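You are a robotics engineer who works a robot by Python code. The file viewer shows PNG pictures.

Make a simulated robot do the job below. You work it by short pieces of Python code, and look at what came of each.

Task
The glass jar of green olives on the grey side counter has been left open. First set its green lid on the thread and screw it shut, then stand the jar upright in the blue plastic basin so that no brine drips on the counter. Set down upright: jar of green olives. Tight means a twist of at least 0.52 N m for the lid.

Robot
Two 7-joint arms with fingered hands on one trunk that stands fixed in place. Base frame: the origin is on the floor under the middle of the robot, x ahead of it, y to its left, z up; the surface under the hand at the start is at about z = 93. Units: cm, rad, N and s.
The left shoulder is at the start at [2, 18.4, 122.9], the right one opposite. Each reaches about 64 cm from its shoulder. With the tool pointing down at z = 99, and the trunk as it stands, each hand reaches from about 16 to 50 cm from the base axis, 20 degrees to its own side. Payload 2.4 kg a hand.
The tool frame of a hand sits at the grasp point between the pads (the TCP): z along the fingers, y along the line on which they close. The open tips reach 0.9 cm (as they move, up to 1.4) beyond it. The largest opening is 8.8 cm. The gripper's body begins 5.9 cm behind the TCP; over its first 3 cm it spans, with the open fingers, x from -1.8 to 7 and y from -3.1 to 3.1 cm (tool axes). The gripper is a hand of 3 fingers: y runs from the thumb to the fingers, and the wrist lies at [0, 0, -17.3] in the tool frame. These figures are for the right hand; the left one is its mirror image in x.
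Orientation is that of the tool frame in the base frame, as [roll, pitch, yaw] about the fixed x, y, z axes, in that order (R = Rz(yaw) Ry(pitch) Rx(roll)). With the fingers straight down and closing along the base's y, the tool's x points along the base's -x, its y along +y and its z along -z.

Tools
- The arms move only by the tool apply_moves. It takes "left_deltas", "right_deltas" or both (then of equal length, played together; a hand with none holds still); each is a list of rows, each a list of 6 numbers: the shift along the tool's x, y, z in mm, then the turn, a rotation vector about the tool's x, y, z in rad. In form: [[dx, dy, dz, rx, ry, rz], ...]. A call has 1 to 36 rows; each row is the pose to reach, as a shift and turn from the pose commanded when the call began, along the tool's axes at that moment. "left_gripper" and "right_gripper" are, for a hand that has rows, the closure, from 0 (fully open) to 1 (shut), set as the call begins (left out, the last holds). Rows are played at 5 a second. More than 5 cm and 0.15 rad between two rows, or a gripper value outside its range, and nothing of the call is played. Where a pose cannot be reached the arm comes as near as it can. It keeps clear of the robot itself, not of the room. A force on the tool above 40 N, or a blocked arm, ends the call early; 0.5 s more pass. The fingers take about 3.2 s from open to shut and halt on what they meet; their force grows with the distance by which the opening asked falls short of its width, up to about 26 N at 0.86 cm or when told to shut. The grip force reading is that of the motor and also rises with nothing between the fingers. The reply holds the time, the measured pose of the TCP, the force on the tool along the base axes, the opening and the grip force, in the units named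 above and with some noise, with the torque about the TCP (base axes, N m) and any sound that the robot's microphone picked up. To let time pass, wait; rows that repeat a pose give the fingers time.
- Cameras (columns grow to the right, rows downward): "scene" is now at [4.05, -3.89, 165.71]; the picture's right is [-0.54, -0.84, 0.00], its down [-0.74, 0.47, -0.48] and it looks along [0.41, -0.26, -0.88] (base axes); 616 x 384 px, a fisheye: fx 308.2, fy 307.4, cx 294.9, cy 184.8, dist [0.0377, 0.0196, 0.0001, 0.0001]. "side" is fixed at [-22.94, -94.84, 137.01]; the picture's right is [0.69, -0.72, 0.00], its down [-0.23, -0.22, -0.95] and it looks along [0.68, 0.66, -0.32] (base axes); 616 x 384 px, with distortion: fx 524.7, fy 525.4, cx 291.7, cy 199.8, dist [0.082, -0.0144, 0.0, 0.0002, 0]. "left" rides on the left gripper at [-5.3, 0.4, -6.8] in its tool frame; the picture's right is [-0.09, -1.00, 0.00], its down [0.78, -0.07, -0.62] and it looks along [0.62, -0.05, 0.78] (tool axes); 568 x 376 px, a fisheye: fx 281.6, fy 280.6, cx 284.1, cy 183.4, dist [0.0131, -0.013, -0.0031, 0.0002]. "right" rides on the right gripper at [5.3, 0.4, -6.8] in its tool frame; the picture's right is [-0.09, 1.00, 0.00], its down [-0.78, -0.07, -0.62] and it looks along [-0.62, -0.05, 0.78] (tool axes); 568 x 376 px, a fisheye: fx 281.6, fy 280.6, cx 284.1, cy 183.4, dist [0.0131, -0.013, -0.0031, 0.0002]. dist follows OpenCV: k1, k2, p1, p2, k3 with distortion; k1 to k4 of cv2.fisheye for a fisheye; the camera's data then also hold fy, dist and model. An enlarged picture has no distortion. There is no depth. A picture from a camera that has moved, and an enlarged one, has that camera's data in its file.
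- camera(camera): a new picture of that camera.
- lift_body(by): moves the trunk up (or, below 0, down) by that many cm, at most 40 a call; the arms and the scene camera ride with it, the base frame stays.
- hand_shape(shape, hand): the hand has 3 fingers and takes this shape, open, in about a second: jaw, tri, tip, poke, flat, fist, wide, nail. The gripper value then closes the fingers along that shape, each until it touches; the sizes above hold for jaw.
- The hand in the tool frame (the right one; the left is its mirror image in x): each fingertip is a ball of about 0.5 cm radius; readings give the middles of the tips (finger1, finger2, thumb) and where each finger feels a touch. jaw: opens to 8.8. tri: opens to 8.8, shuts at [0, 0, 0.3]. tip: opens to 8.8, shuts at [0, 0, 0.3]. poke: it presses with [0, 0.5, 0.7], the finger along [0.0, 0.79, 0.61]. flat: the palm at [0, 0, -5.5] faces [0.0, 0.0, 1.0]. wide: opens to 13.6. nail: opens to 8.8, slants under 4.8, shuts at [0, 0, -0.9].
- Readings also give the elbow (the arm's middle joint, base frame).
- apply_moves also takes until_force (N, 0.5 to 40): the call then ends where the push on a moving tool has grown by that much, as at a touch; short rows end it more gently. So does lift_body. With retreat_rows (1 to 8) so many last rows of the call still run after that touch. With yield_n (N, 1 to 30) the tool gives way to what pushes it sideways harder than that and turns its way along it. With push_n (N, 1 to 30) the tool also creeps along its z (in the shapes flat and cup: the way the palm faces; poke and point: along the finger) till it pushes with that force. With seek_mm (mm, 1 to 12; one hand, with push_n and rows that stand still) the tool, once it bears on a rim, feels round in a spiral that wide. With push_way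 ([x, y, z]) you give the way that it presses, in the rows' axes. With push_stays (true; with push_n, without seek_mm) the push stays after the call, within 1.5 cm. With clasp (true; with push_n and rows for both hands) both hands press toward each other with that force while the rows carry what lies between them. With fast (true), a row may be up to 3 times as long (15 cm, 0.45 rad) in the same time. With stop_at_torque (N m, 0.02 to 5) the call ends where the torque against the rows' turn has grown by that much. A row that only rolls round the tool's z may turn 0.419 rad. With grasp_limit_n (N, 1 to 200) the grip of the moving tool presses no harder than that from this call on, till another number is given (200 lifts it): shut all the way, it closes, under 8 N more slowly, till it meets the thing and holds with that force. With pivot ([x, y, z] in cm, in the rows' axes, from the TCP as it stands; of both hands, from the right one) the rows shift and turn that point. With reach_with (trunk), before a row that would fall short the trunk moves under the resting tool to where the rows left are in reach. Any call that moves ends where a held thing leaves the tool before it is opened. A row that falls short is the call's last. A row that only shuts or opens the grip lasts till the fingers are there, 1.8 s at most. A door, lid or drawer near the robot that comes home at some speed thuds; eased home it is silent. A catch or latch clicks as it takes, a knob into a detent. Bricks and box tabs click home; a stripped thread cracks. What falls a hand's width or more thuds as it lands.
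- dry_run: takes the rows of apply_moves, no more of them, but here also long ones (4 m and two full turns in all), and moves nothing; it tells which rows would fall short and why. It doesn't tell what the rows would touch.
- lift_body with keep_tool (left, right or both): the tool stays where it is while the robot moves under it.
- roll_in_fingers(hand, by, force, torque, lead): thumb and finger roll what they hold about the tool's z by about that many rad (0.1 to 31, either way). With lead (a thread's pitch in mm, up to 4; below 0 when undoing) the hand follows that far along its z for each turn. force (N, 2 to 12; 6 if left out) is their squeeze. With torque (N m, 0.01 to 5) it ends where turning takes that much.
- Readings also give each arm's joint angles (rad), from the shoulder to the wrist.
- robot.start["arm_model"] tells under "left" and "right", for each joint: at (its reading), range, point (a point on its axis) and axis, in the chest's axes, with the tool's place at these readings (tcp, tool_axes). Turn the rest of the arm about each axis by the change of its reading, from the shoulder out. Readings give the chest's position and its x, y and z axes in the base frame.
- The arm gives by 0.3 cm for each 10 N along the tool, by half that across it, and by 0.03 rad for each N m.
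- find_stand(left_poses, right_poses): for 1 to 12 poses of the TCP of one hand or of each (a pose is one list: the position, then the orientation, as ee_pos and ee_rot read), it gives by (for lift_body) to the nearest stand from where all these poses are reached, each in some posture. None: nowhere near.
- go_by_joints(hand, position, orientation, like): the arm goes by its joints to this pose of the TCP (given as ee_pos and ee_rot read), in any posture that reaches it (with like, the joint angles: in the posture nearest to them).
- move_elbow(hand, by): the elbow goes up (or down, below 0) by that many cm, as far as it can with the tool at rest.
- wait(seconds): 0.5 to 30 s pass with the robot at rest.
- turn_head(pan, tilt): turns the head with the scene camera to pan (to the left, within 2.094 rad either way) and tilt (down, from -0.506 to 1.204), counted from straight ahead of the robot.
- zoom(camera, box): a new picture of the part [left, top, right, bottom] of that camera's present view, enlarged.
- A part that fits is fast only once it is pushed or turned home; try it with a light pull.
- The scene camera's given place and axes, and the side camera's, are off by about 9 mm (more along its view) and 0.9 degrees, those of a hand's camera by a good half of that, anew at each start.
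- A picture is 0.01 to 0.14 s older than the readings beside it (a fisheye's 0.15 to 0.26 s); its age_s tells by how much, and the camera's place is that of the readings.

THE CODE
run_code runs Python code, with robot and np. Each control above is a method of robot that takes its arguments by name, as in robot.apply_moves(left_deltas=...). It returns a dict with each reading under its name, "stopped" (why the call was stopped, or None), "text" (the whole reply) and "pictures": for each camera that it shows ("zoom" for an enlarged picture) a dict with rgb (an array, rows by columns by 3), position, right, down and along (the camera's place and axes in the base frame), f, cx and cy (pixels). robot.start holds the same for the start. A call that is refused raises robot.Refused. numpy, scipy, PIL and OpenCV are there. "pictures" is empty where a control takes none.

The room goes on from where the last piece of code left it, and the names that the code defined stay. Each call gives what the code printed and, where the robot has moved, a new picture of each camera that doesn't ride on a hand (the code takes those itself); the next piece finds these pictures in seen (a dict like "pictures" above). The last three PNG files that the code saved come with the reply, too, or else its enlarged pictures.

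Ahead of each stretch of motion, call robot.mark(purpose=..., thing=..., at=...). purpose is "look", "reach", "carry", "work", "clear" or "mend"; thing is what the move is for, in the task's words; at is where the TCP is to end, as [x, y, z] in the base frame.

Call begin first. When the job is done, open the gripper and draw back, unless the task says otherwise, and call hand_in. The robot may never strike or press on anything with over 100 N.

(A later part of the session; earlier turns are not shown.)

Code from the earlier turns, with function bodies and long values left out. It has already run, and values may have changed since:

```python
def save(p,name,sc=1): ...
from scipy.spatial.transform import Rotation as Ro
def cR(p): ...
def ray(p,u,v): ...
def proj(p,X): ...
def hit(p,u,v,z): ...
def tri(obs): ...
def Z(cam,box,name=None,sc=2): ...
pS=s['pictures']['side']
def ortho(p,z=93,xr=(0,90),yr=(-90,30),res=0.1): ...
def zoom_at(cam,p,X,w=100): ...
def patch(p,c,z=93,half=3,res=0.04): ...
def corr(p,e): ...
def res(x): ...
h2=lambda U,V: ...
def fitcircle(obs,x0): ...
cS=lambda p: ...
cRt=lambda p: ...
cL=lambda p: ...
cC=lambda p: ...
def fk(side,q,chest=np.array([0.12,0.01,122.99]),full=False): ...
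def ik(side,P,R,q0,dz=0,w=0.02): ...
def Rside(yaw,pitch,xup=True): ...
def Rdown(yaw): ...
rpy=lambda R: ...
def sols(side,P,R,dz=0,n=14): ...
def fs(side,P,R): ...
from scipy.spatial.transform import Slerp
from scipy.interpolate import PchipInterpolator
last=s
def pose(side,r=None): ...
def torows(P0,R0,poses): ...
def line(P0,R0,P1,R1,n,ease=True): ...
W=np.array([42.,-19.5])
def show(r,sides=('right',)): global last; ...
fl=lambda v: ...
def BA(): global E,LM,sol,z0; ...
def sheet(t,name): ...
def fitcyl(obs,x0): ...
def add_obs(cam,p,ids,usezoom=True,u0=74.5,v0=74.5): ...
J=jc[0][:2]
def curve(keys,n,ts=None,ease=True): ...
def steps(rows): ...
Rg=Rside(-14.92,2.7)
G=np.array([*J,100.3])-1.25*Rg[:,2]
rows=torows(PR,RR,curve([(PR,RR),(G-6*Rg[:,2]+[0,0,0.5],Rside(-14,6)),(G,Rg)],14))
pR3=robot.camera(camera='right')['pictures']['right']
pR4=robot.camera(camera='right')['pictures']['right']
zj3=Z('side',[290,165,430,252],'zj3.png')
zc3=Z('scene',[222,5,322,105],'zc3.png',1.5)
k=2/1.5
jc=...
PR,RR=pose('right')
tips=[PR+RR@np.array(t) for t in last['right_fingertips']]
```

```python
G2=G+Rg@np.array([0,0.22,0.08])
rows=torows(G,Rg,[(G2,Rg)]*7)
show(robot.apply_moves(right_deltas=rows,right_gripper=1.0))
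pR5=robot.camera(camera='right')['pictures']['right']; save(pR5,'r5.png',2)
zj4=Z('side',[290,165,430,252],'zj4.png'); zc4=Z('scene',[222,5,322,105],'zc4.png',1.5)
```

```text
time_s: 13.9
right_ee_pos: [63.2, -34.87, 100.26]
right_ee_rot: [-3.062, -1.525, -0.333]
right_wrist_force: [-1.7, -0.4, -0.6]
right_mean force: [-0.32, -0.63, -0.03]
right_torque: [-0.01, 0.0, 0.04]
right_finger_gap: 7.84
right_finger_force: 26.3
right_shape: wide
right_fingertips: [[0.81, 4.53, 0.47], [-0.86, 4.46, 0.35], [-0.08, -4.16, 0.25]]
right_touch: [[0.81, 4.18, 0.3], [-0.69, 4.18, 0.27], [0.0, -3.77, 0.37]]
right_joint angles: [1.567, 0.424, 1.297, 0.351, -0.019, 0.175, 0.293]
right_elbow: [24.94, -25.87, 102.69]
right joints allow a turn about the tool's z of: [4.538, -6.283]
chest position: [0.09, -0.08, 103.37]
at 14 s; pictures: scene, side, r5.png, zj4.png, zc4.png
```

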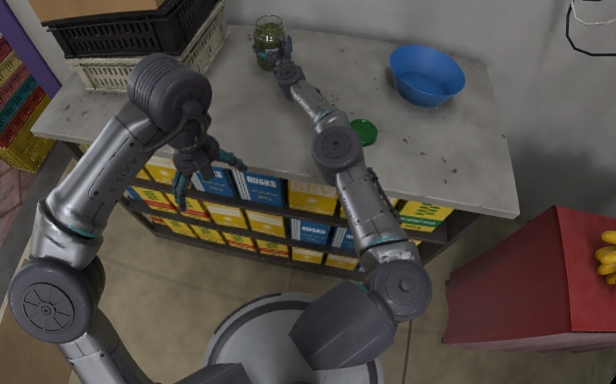

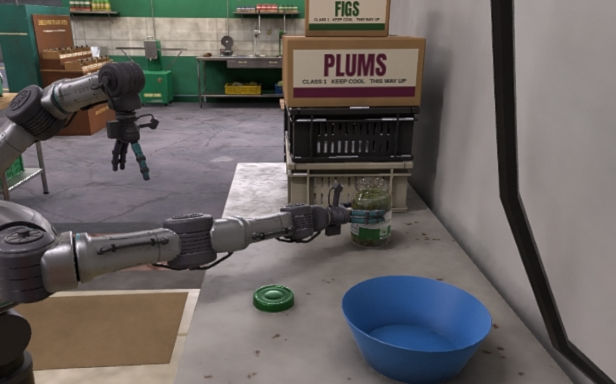

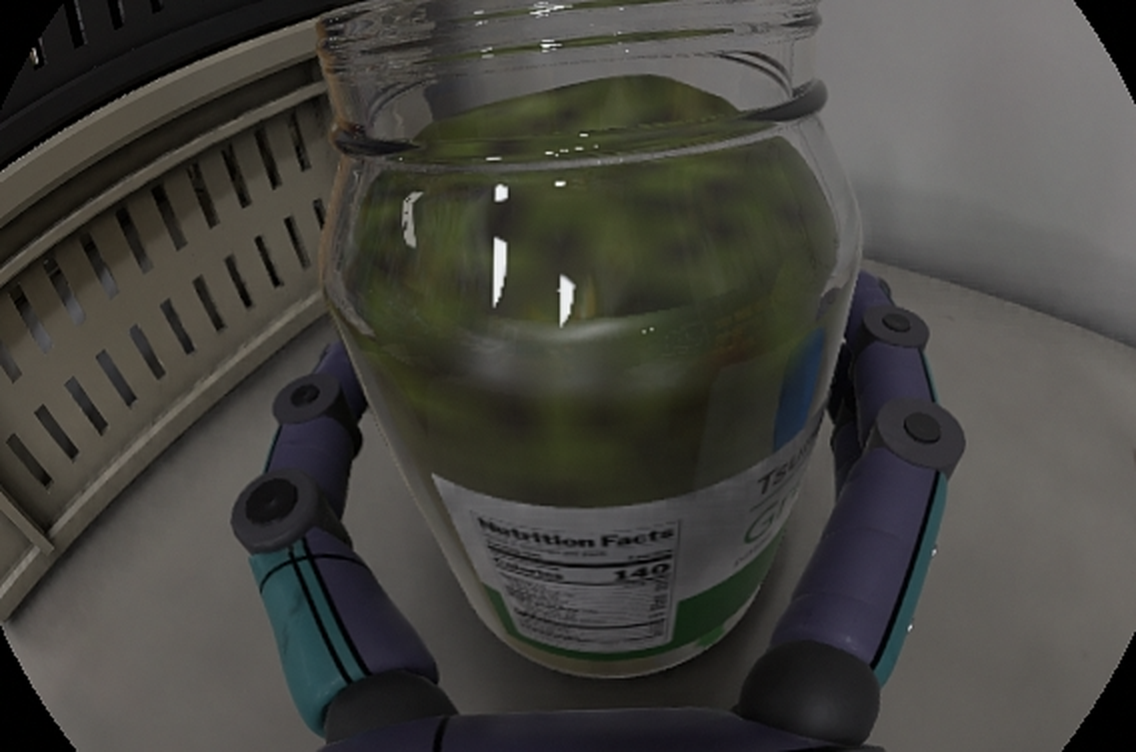

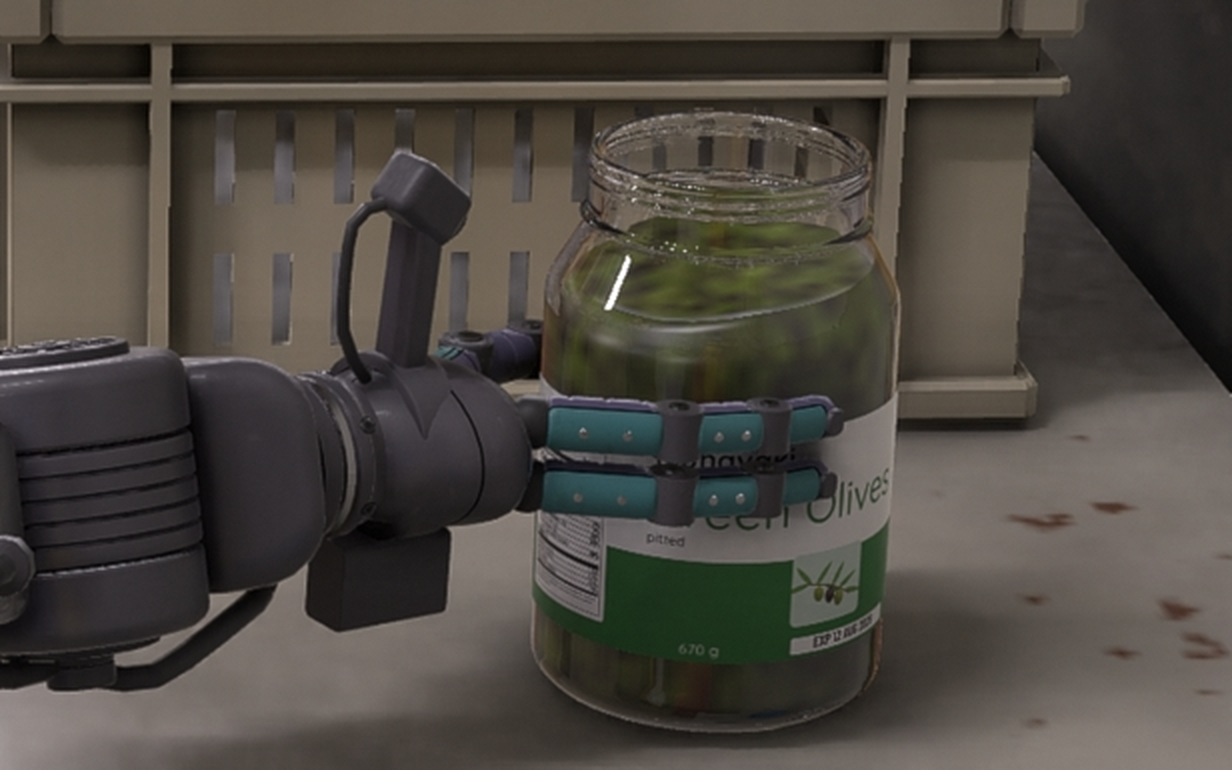

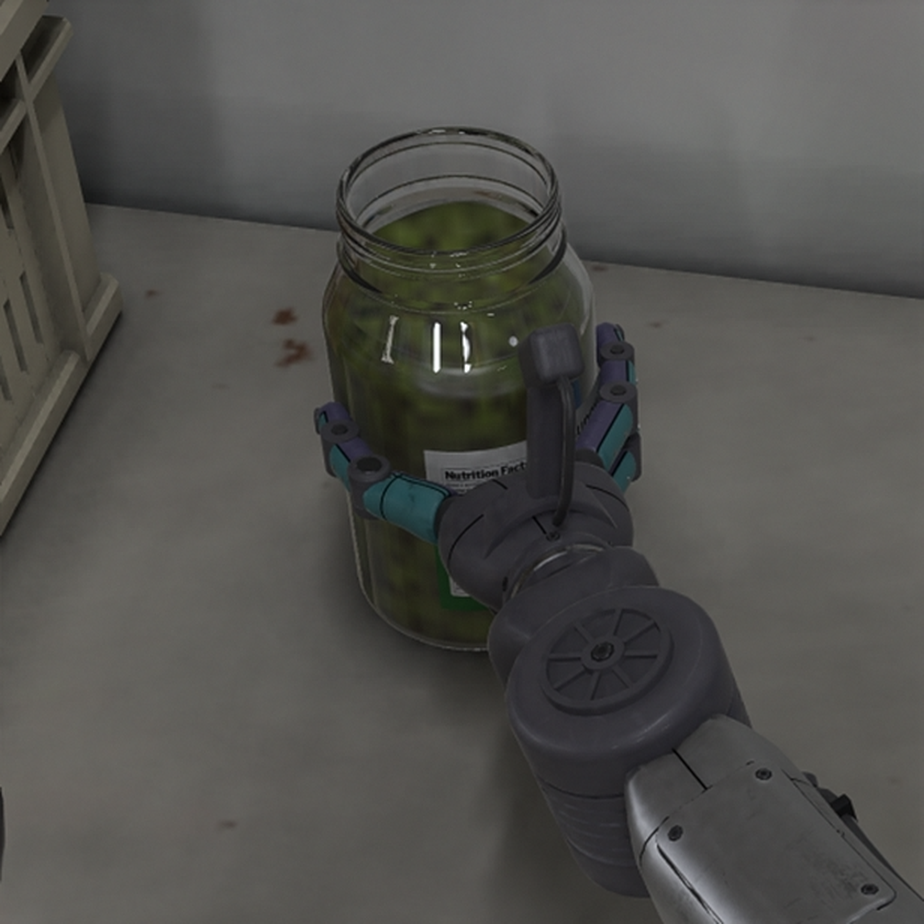

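```python
Rw=Rside(18,2.7); GW=np.array([*W,100.3])-Rw@np.array([0,0.15,1.35]); GW[2]=G2[2]
robot.mark(purpose='carry',thing='jar of green olives',at=fl(GW))
M=G2+(GW-G2)*0.3+[-1.0,-0.8,0.5]; RM=Rside(-7,2.7)
rows=torows(G2,Rg,curve([(G2,Rg),(G2-1.5*Rg[:,2]+[0,0.2,0.3],Rg),(M,RM)],12))
print(steps(rows),robot.dry_run(right_deltas=rows+torows(G2,Rg,[(GW,Rw)]))['text'])
show(robot.apply_moves(right_deltas=rows))
pR6=robot.camera(camera='right')['pictures']['right']; save(pR6,'r6.png',2)
zj5=Z('side',[260,170,400,257],'zj5.png')
```

```text
(np.float64(11.2), np.float64(0.022)) every row is in reach
right fingertips at the last pose, as now bent (base frame): [[42.4, -23.8, 101.1], [42.4, -23.8, 99.5], [39.6, -15.7, 100.4]]
time_s: 17.2
right_ee_pos: [55.52, -30.97, 100.8]
right_ee_rot: [-3.056, -1.521, -0.202]
right_wrist_force: [0.0, 0.5, -9.9]
right_torque: [0.03, 0.08, 0.03]
right_finger_gap: 7.45
right_finger_force: 26.2
right_shape: wide
right_fingertips: [[0.81, 4.53, 0.47], [-0.86, 4.46, 0.35], [0.04, -4.17, 0.4]]
right_touch: [[0.77, 4.33, 0.33], [-0.85, 4.26, 0.23], [0.06, -3.8, 0.16]]
right_joint angles: [1.742, 0.956, 1.244, 1.461, -0.049, 0.606, 0.241]
right_elbow: [17.78, -36.59, 105.31]
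right joints allow a turn about the tool's z of: [3.665, -5.236]
chest position: [0.05, 0.02, 103.35]
at 17 s; pictures: scene, side, r6.png, zj5.png
```

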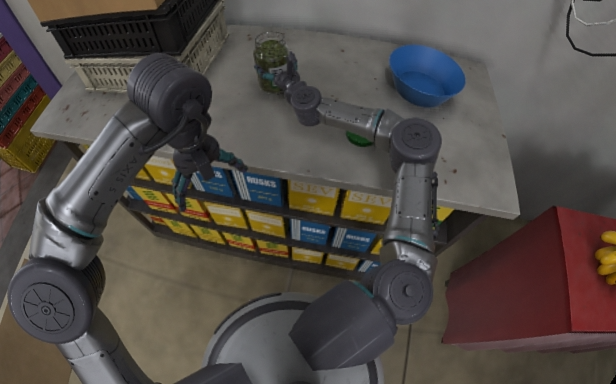

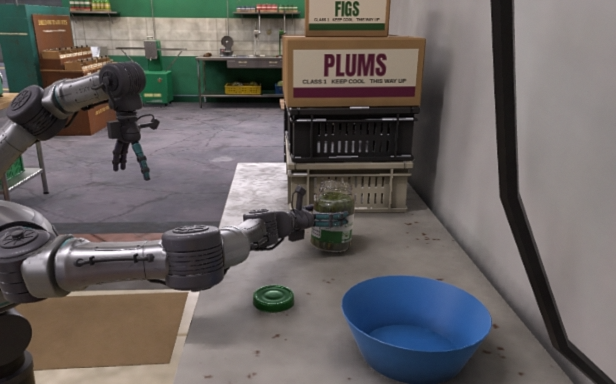

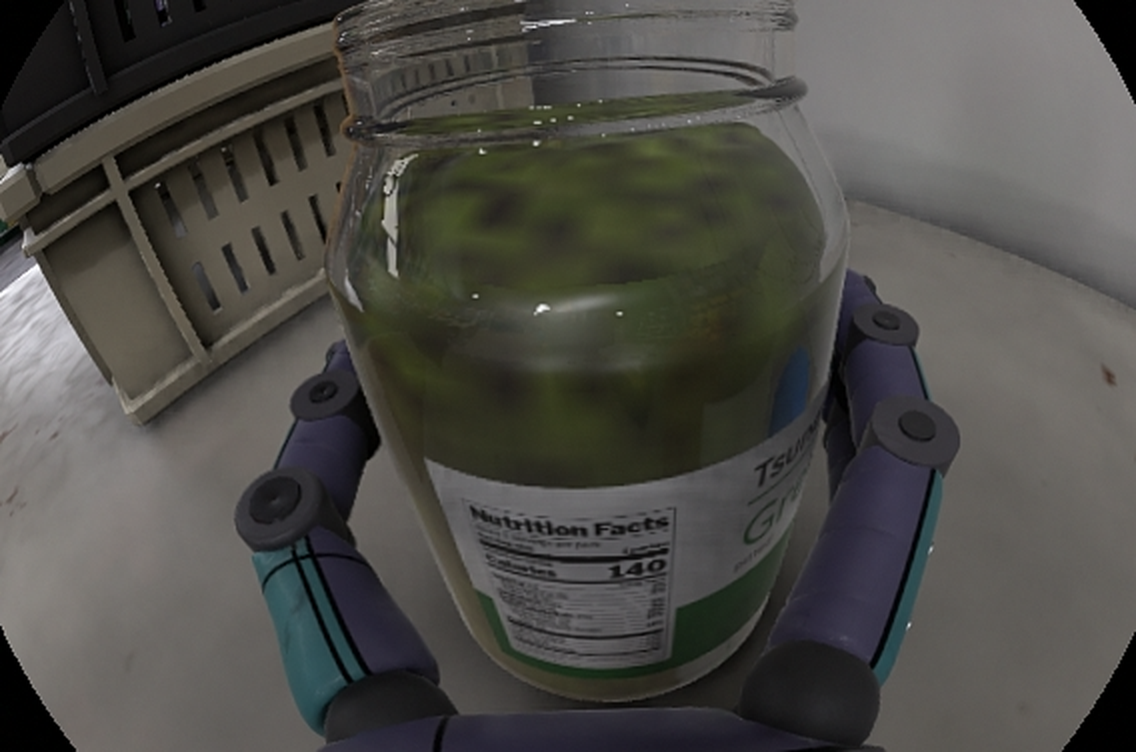

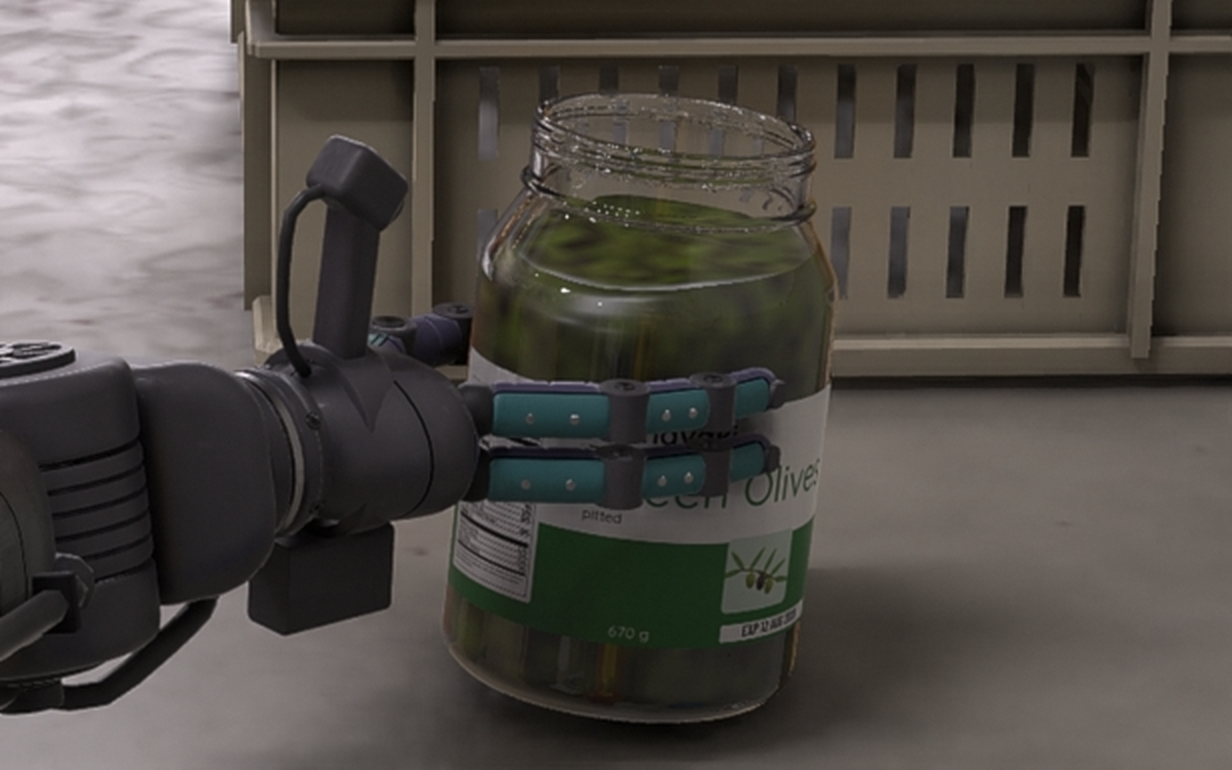

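```python
Rw=Rside(18,0)
keys=[(M,RM),(M+(GW-M)*0.5+[0,0,0.3],Rside(5,0.8)),(GW+[0.15,-0.1,0.45],Rw)]
poses=curve(keys,17)+[(GW+[0,0,0.3],Rw),(GW+[0,0,0.12],Rw),(GW+[0,0,-0.02],Rw)]
rows=torows(M,RM,poses)
print(steps(rows),robot.dry_run(right_deltas=rows+torows(M,RM,[(GW-5*Rw[:,2],Rw)]))['text'])
show(robot.apply_moves(right_deltas=rows)); CR=poses[-1]
pR7=robot.camera(camera='right')['pictures']['right']; save(pR7,'r7.png',2)
zj6=zoom_at('side',pS,[*W,100],150); save(zj6,'zj6.png',2)
```

```text
(np.float64(17.1), np.float64(0.042)) every row is in reach
right fingertips at the last pose, as now bent (base frame): [[37.6, -25.4, 101.1], [37.6, -25.4, 99.5], [34.9, -17.2, 100.4]]
time_s: 21.5
right_ee_pos: [40.44, -19.66, 100.5]
right_ee_rot: [-0.257, -1.563, -2.569]
right_wrist_force: [-0.6, -0.1, -6.1]
right_torque: [0.01, 0.06, -0.02]
right_finger_gap: 7.44
right_finger_force: 26.3
right_shape: wide
right_fingertips: [[0.81, 4.53, 0.47], [-0.86, 4.46, 0.35], [0.04, -4.17, 0.4]]
right_touch: [[0.83, 4.33, 0.32], [-0.84, 4.26, 0.32], [-0.05, -3.79, 0.16]]
right_joint angles: [1.761, 1.363, 1.215, 2.321, -0.295, 0.658, 0.257]
right_elbow: [9.39, -41.73, 103.95]
right joints allow a turn about the tool's z of: [2.967, -5.236]
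chest position: [0.0, 0.04, 103.35]
at 21 s; pictures: scene, side, r7.png, zj6.png
```

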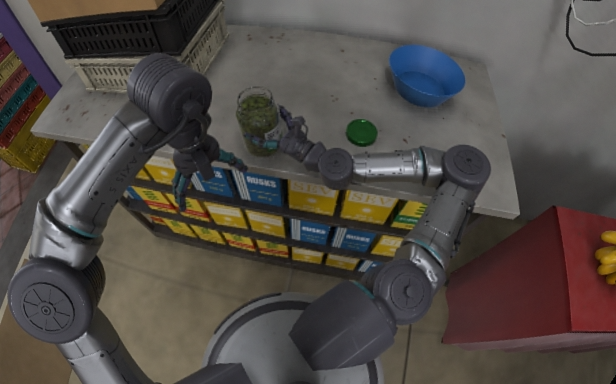

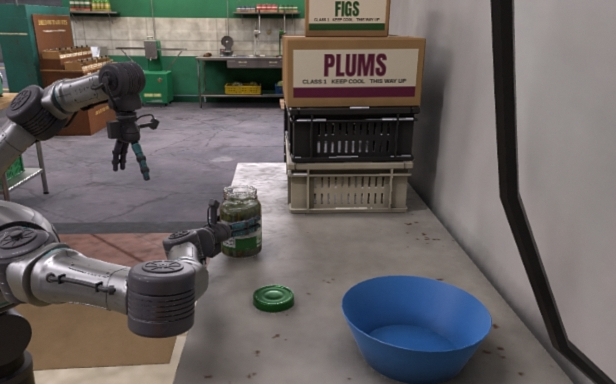

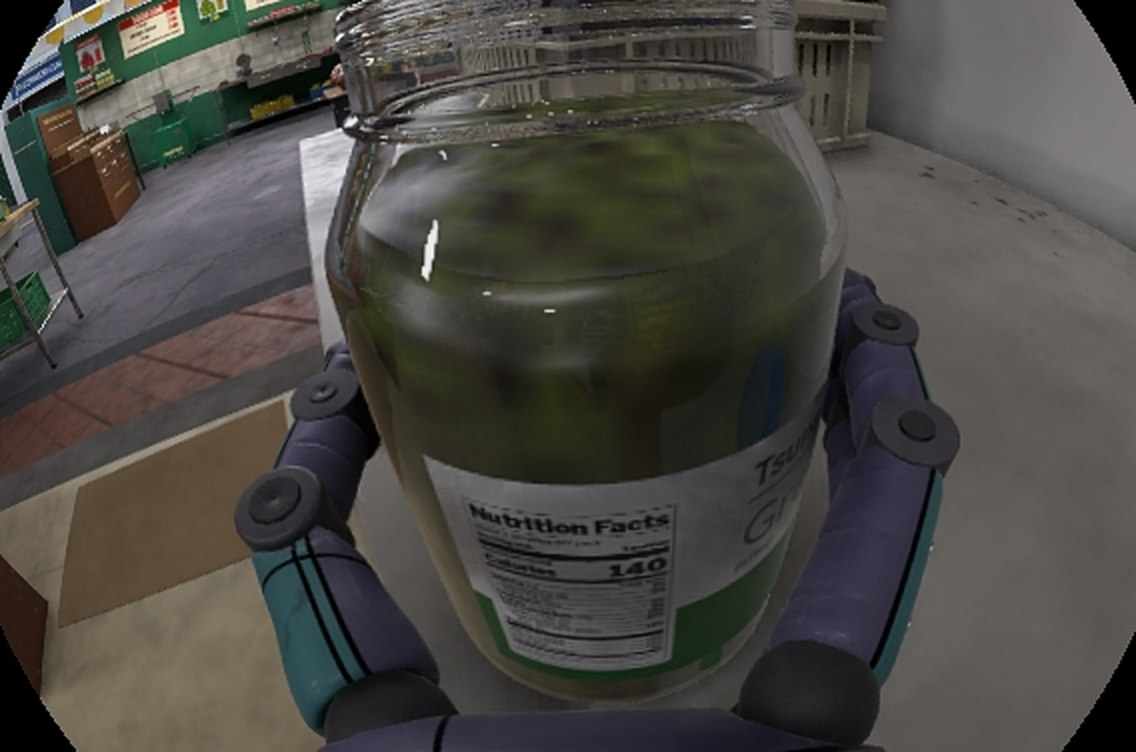

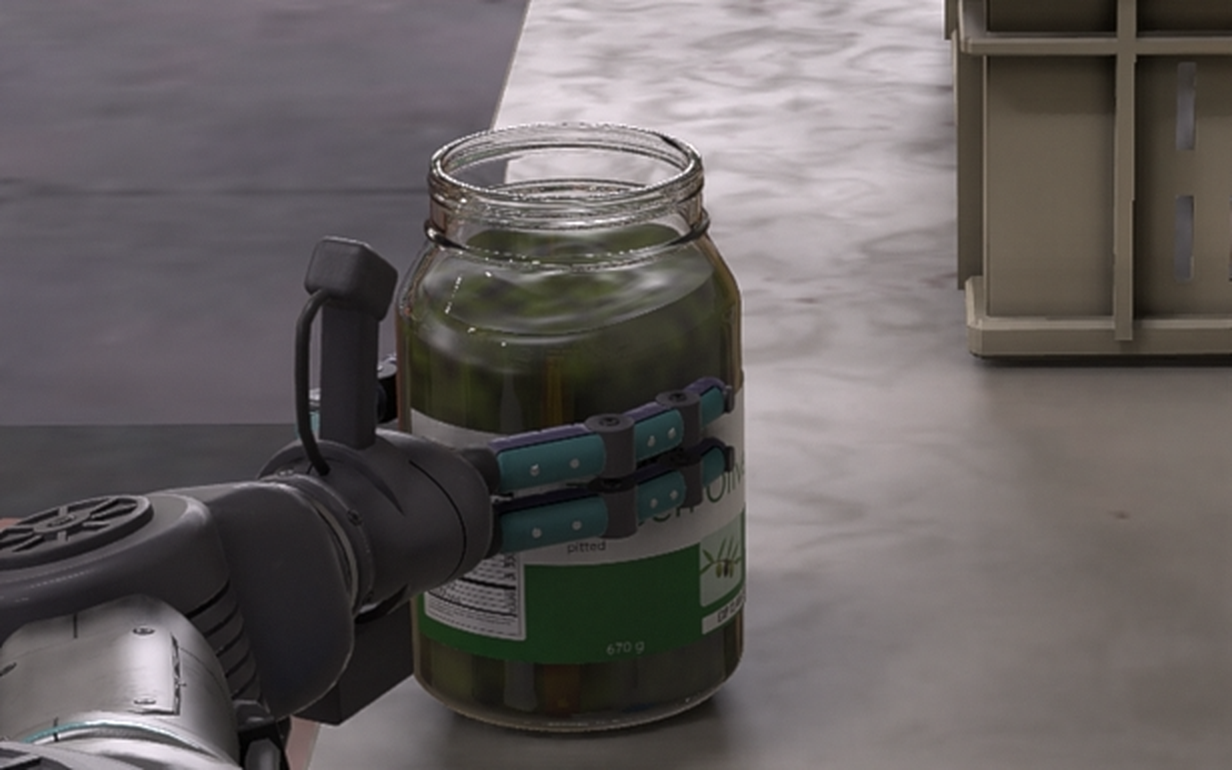

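```python
P0,R0_=CR
Pb=P0-2.5*Rw[:,2]+[0,0,0.6]
robot.mark(purpose='clear',thing='jar of green olives',at=fl(Pb+[0,0,8.5]))
poses=[(P0+[0,0,-0.18],Rw)]*4+line(P0+[0,0,-0.18],Rw,Pb,Rw,4)
show(robot.apply_moves(right_deltas=torows(P0,R0_,poses),right_gripper=0.18))
if not last['stopped'] and last['right_finger_gap']>9:
    show(robot.lift_body(by=8.5),('left','right'))
pR8=robot.camera(camera='right')['pictures']['right']; save(pR8,'r8.png',2)
pC3=robot.camera(camera='scene')['pictures']['scene']
zj7=zoom_at('side',pS,[*W,100],150); save(zj7,'zj7.png',2)
zc7=zoom_at('scene',pC3,[*W,100],150); save(zc7,'zc7.png',2)
```

```text
time_s: 24.0
right_ee_pos: [38.23, -20.42, 100.99]
right_ee_rot: [-0.056, -1.564, -2.769]
right_wrist_force: [-0.1, 0.7, -0.2]
right_torque: [-0.02, 0.01, -0.03]
right_finger_gap: 11.2
right_finger_force: 0.0
right_shape: wide
right_fingertips: [[0.84, 6.09, -0.38], [-0.81, 6.05, -0.44], [0.06, -6.22, -0.49]]
right_joint angles: [1.791, 1.478, 1.206, 2.416, -0.264, 0.634, 0.201]
right_elbow: [6.98, -42.09, 103.39]
right joints allow a turn about the tool's z of: [2.793, -3.316]
chest position: [0.07, -0.06, 103.5]
time_s: 25.6
left_ee_pos: [27.08, -4.92, 118.59]
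left_ee_rot: [3.14, 0.0, -3.141]
left_wrist_force: [-1.1, 0.7, 0.4]
left_torque: [0.0, 0.01, 0.01]
left_finger_gap: 8.77
left_finger_force: 0.1
left_shape: jaw
left_fingertips: [[-0.83, 4.88, 0.31], [0.83, 4.9, 0.35], [0.08, -5.04, 0.34]]
left_joint angles: [2.335, -0.051, 1.564, 1.127, 2.297, 1.836, -0.297]
left_elbow: [19.33, 14.65, 128.52]
right_ee_pos: [38.36, -20.64, 109.37]
right_ee_rot: [-0.114, -1.564, -2.711]
right_wrist_force: [0.4, 0.2, -0.3]
right_torque: [0.02, 0.0, 0.0]
right_finger_gap: 11.2
right_finger_force: 0.1
right_shape: wide
right_fingertips: [[0.84, 6.09, -0.38], [-0.81, 6.05, -0.44], [0.06, -6.22, -0.49]]
right_joint angles: [1.707, 1.478, 1.286, 2.412, -0.265, 0.632, 0.195]
right_elbow: [6.82, -42.08, 111.88]
chest position: [0.03, -0.07, 112.03]
at 26 s; pictures: scene, side, r8.png, zj7.png, zc7.png
```

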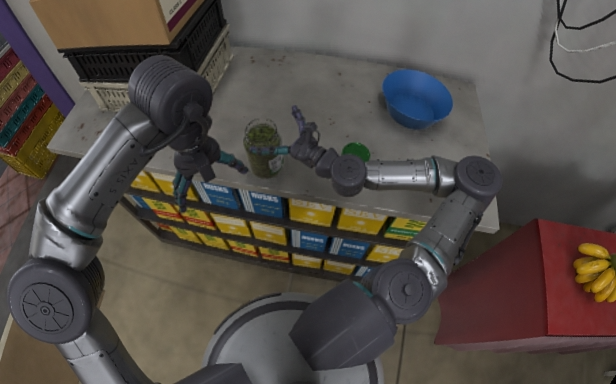

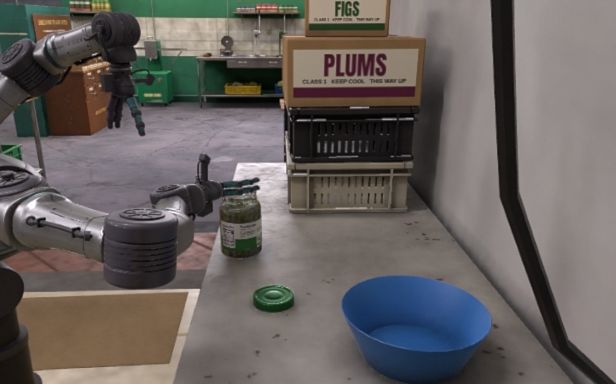

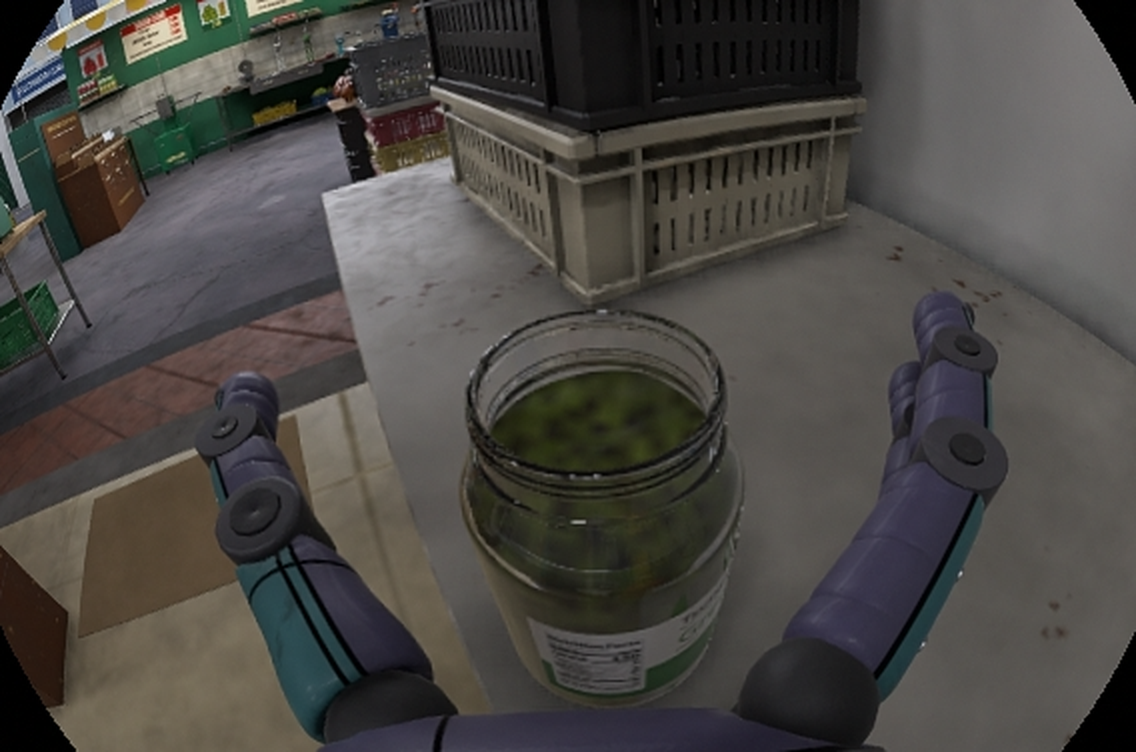

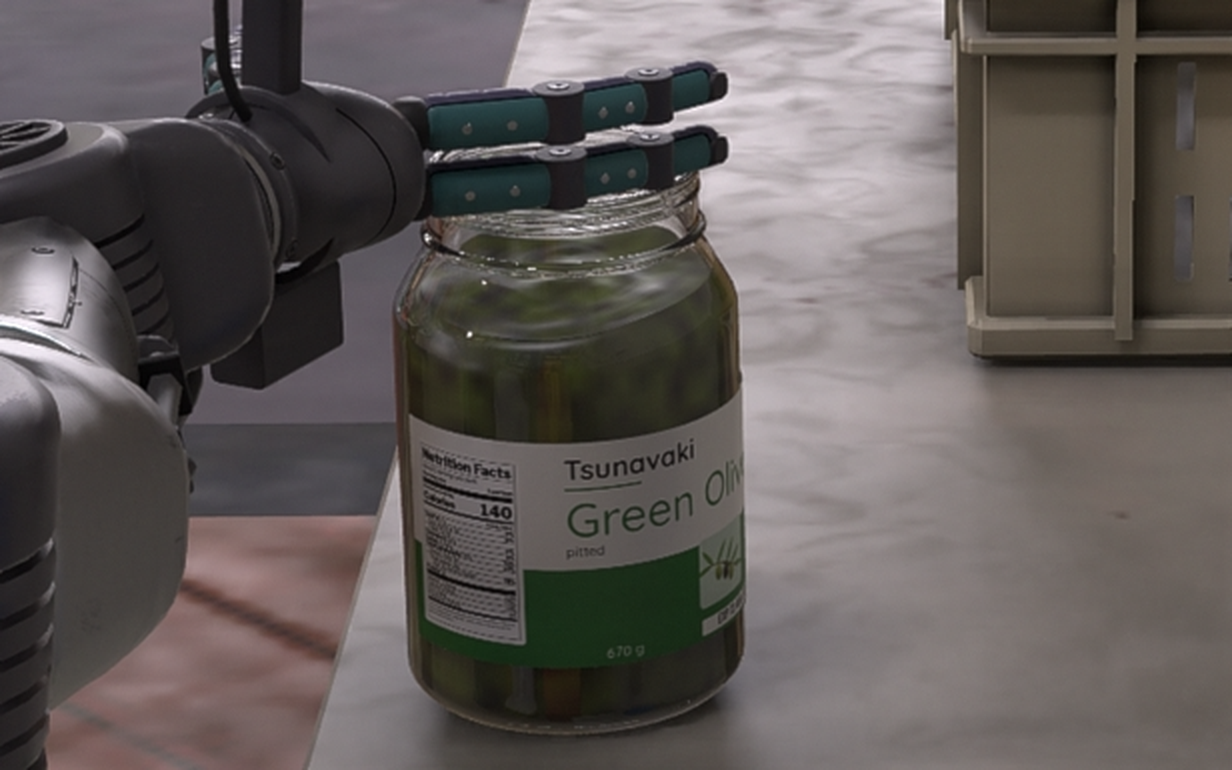

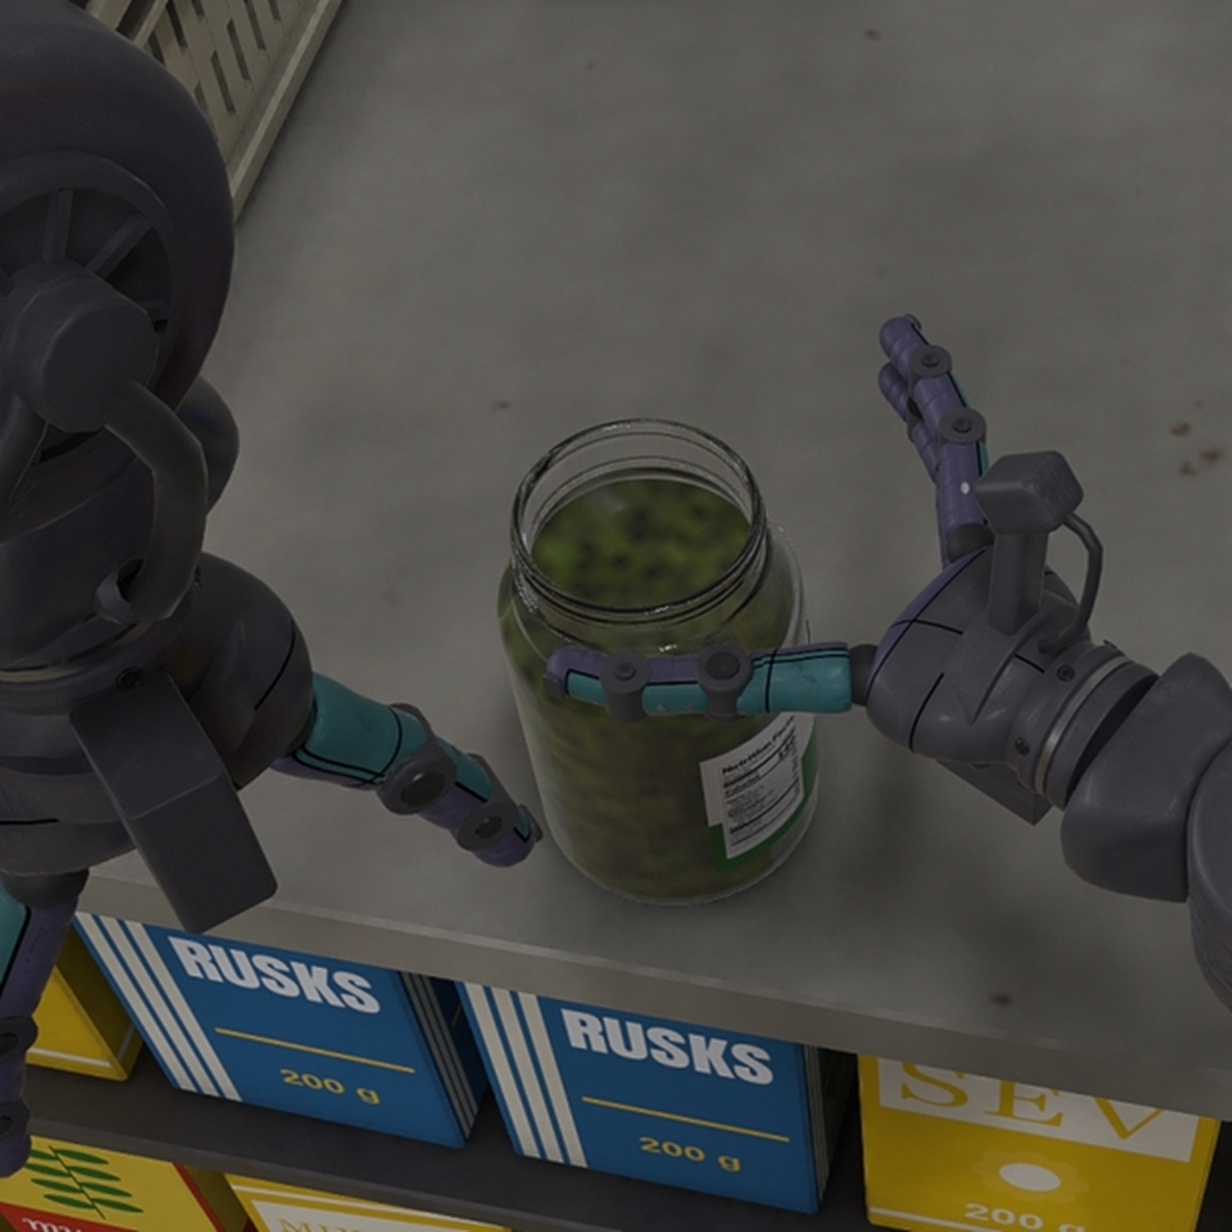

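```python
jc=fitcyl([(cS(zj7),(398,450)),(cS(zj7),(742,450)),(cC(zc7),(514,700)),(cC(zc7),(806,600)),(cRt(pR8),(476,560)),(cRt(pR8),(740,540))],[*W,4.2]);print(jc)
print(fitcircle([(cC(zc7),[(513,525),(762,505),(638,419),(640,612)]),(cRt(pR8),[(467,405),(725,390),(597,311),(597,478)])],[*W,106,3]))
J=jc[0][:2]
LID=np.array([31.94,-38.81])
PR,RR=pose('right'); PL,RL=pose('left')
qR=np.array(last['right_joint angles']); qL=np.array(last['left_joint angles']); DZ=last['chest position'][2]-122.99
def track(side,poses,q,every=3):
    for i,(P,R) in enumerate(poses):
        q,e=ik(side,P,R,q,DZ)
        if i%every==0 or i==len(poses)-1: print('  ',i,P.round(1),q.round(2),round(e,2),fk(side,q,np.array([.12,.01,122.99+DZ]),True)[2][3].round(1))
    return q
def rpath(b,n=22): return curve([(PR,RR),(np.array([34.5,-30,109.5]),Rside(25,35)),(np.array([32.2,-37.5,104]),Rside(b*0.75,75)),(np.array([*LID,99.]),Rdown(b))],n,ts=[0,.38,.78,1])
pr=rpath(70); print(steps(torows(PR,RR,pr))); q=track('right',pr,qR)
p2=curve([pr[-1],(np.array([34,-34,107]),Rdown(80)),(np.array([*J,108.5]),Rdown(100))],8); q=track('right',p2,q)
RgL=Rside(-50,1.5,False); GL=np.array([*J,97.5]); PreL=GL-9*RgL[:,2]+[0,0,0.6]
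pl=curve([(PL,RL),(np.array([30.5,-7.5,105]),Rside(-30,35,False)),(PreL,RgL)],22,ts=[0,.6,1]); print(steps(torows(PL,RL,pl))); track('left',pl+[(GL,RgL)],qL)
print(robot.dry_run(right_deltas=torows(PR,RR,pr+[(np.array([*LID,94.]),Rdown(70))]),left_deltas=torows(PL,RL,pl+[(GL,RgL)]))['text'])
for b in (90,105,120):
    ps=pr[1::2]+[(np.array([*LID,94.]),Rdown(70)),(np.array([34,-34,107]),Rdown(80)),(np.array([*J,108.5]),Rdown(b))]+[(np.array([*J,106.]),Rdown(b-a)) for a in range(0,361,30)]
    print(b,len(ps),robot.dry_run(right_deltas=torows(PR,RR,ps))['text'])
```

```text
(array([ 41.812, -19.494,   4.236]), array([-0.046, -0.044,  0.02 , -0.034,  0.031,  0.074]))
(array([ 41.672, -19.461, 106.16 ,   3.197]), np.float64(0.1583551422665228))
(np.float64(19.0), np.float64(0.15))
   0 [ 38.3 -20.8 109.4] [ 1.71  1.49  1.29  2.41 -0.25  0.61  0.18] 0.0 [  6.5 -42.1 111.9]
   3 [ 37.4 -22.8 109.4] [ 1.77  1.61  1.35  2.4   0.23  0.46 -0.23] 0.0 [  3.8 -42.4 111.8]
   6 [ 35.8 -26.6 109.5] [ 1.79  1.72  1.55  2.29  1.33  0.57 -1.21] 0.0 [  1.2 -42.5 111.8]
   9 [ 34.1 -31.1 109.4] [ 1.78  1.67  1.74  2.02  1.81  1.05 -1.7 ] 0.0 [  2.2 -42.5 112.5]
   12 [ 32.7 -35.6 106.6] [ 1.76  1.52  1.77  1.7   1.86  1.5  -2.1 ] 0.0 [  5.7 -42.2 113.3]
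   15 [ 32.1 -37.9 103.1] [ 1.88  1.39  1.53  1.54  1.77  1.69 -2.37] 0.0 [  8.6 -41.5 114.1]
   18 [ 32.  -38.7 100.2] [ 1.82  1.35  1.48  1.55  1.66  1.7  -2.53] 0.0 [  9.6 -41.2 113.8]
   21 [ 31.9 -38.8  99. ] [ 1.8   1.34  1.46  1.56  1.62  1.69 -2.57] 0.0 [ 10.  -41.1 113.6]
   0 [ 32.1 -38.4 100.1] [ 1.82  1.32  1.48  1.56  1.63  1.72 -2.58] 0.0 [ 10.3 -41.  113.9]
   3 [ 35.2 -31.6 107.6] [ 1.93  1.05  1.58  1.46  1.72  1.91 -2.61] 0.0 [ 15.3 -37.9 117.1]
   6 [ 41.2 -20.6 108.5] [ 1.9   0.6   1.58  1.15  1.74  1.86 -2.72] 0.0 [ 22.1 -29.8 119. ]
   7 [ 41.8 -19.5 108.5] [ 1.9   0.55  1.59  1.09  1.74  1.86 -2.75] 0.0 [ 22.7 -28.7 119. ]
(np.float64(16.3), np.float64(0.129))
   0 [ 27.1  -4.9 118.5] [ 2.34 -0.05  1.57  1.14  2.29  1.82 -0.29] 0.0 [ 19.2  14.6 128.5]
   3 [ 27.2  -5.  116.5] [ 2.34  0.03  1.55  1.37  2.22  1.66 -0.26] 0.0 [ 19.3  16.5 128.7]
   6 [ 27.8  -5.4 112.9] [ 2.38  0.12  1.46  1.72  2.02  1.33 -0.18] 0.0 [ 18.9  18.8 129.3]
   9 [ 29.1  -6.4 108.4] [2.48 0.11 1.25 2.06 1.57 0.93 0.1 ] 0.0 [ 17.6  18.7 130.5]
   12 [ 30.9  -7.8 104.2] [2.36 0.01 1.05 2.25 0.71 0.96 0.65] 0.0 [ 19.8  16.5 128.2]
   15 [ 33.2 -10.  101. ] [2.   0.03 0.92 2.16 0.04 1.13 0.73] 0.0 [ 24.5  17.2 120.7]
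   18 [ 35.3 -11.9  99. ] [ 1.81  0.01  0.82  1.95 -0.36  1.13  0.84] 0.0 [ 25.7  16.7 116.1]
   21 [ 36.  -12.6  98.3] [ 1.75 -0.01  0.8   1.85 -0.5   1.12  0.89] 0.0 [ 25.9  16.4 114.5]
   22 [ 41.8 -19.5  97.5] [ 1.41 -0.12  1.15  1.25 -0.6   0.66  0.7 ] 0.0 [ 25.1  13.1 107.2]
every row is in reach
left fingertips at the last pose, as now bent (base frame): [[45.8, -16.5, 98.4], [45.8, -16.4, 96.8], [38.2, -22.8, 97.6]]
right fingertips at the last pose, as now bent (base frame): [[37.9, -40.0, 94.5], [37.3, -41.5, 94.5], [26.0, -36.6, 94.6]]
90 27 right hand would fall short: row 24, 27 (row 24: the arm would meet the other arm; short by 0.1 cm and 4.468 rad; another posture of the arm reaches the last pose; with reach_with the robot looks for a place from which the rows are in reach)
right fingertips at the last pose, as now bent (base frame): [[47.8, -18.5, 106.5], [47.8, -20.1, 106.5], [35.5, -19.4, 106.6]]
105 27 every row is in reach
right fingertips at the last pose, as now bent (base frame): [[47.4, -17.0, 106.5], [47.8, -18.5, 106.5], [35.7, -21.0, 106.6]]
120 27 right hand would fall short: row 17, 18, 19, 20, 21, 22, 23, 25 (row 17: joint 2, 7 at its end (1 is at the shoulder); short by 0.0 cm and 0.175 rad; another posture of the arm reaches the last pose; with reach_with the robot looks for a place from which the rows are in reach)
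right fingertips at the last pose, as now bent (base frame): [[46.6, -15.6, 106.5], [47.4, -17.0, 106.5], [36.3, -22.5, 106.6]]
at 26 s; pictures: scene, side
```

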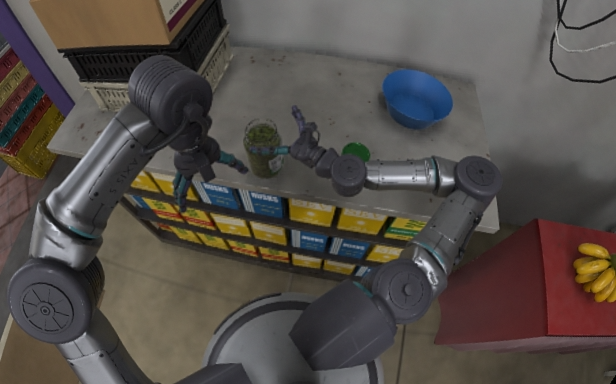

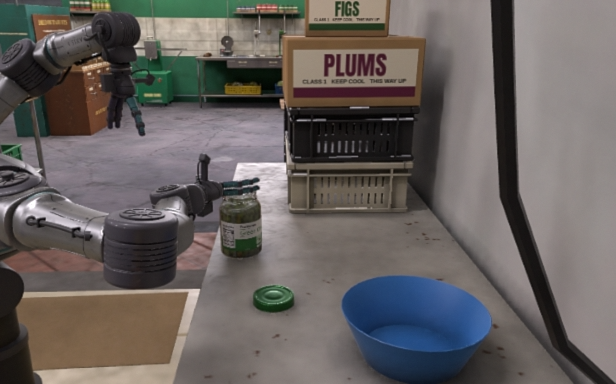

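```python
robot.mark(purpose='reach',thing='green lid (right hand) and jar of green olives (left hand)',at=[*fl(LID),94.0])
show(robot.hand_shape(shape='wide',hand='left'),())
PR,RR=pose('right'); PL,RL=pose('left')
pr=rpath(70,24); pl=curve([(PL,RL),(np.array([30.5,-7.5,105]),Rside(-30,35,False)),(PreL,RgL)],24,ts=[0,.6,1])
show(robot.apply_moves(right_deltas=torows(PR,RR,pr),left_deltas=torows(PL,RL,pl),right_gripper=0.34,left_gripper=0.12),('left','right'))
CR=pr[-1]; CL=pl[-1]
pR9=robot.camera(camera='right')['pictures']['right']; save(pR9,'r9.png',2)
pL1=robot.camera(camera='left')['pictures']['left']; save(pL1,'l1.png',2)
zl2=zoom_at('side',pS,[*LID,97],130); save(zl2,'zl2.png',2)
```

```text
time_s: 26.5
chest position: [0.02, -0.06, 112.03]
time_s: 31.9
left_ee_pos: [36.1, -12.45, 98.26]
left_ee_rot: [3.042, 1.54, 2.171]
left_wrist_force: [-0.7, -0.2, 0.6]
left_torque: [-0.03, 0.0, -0.01]
left_finger_gap: 12.1
left_finger_force: 0.1
left_shape: wide
left_fingertips: [[-0.76, 6.53, -0.72], [0.77, 6.46, -0.67], [0.04, -6.47, -0.79]]
left_joint angles: [1.648, 0.089, 0.918, 1.855, -0.529, 1.035, 0.74]
left_elbow: [25.71, 18.31, 112.29]
right_ee_pos: [32.14, -38.7, 99.0]
right_ee_rot: [-3.134, -0.001, 1.231]
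right_wrist_force: [-0.1, -0.4, 0.6]
right_torque: [0.05, -0.01, 0.02]
right_finger_gap: 8.89
right_finger_force: 0.1
right_shape: wide
right_fingertips: [[0.78, 4.95, 0.31], [-0.8, 4.97, 0.3], [0.06, -5.11, 0.19]]
right_joint angles: [1.782, 1.326, 1.487, 1.545, 1.623, 1.698, -2.581]
right_elbow: [10.12, -40.96, 113.67]
left joints allow a turn about the tool's z of: [4.363, -4.887]
right joints allow a turn about the tool's z of: [5.585, -0.349]
chest position: [0.03, -0.06, 112.03]
at 32 s; pictures: scene, side, r9.png, l1.png, zl2.png
```

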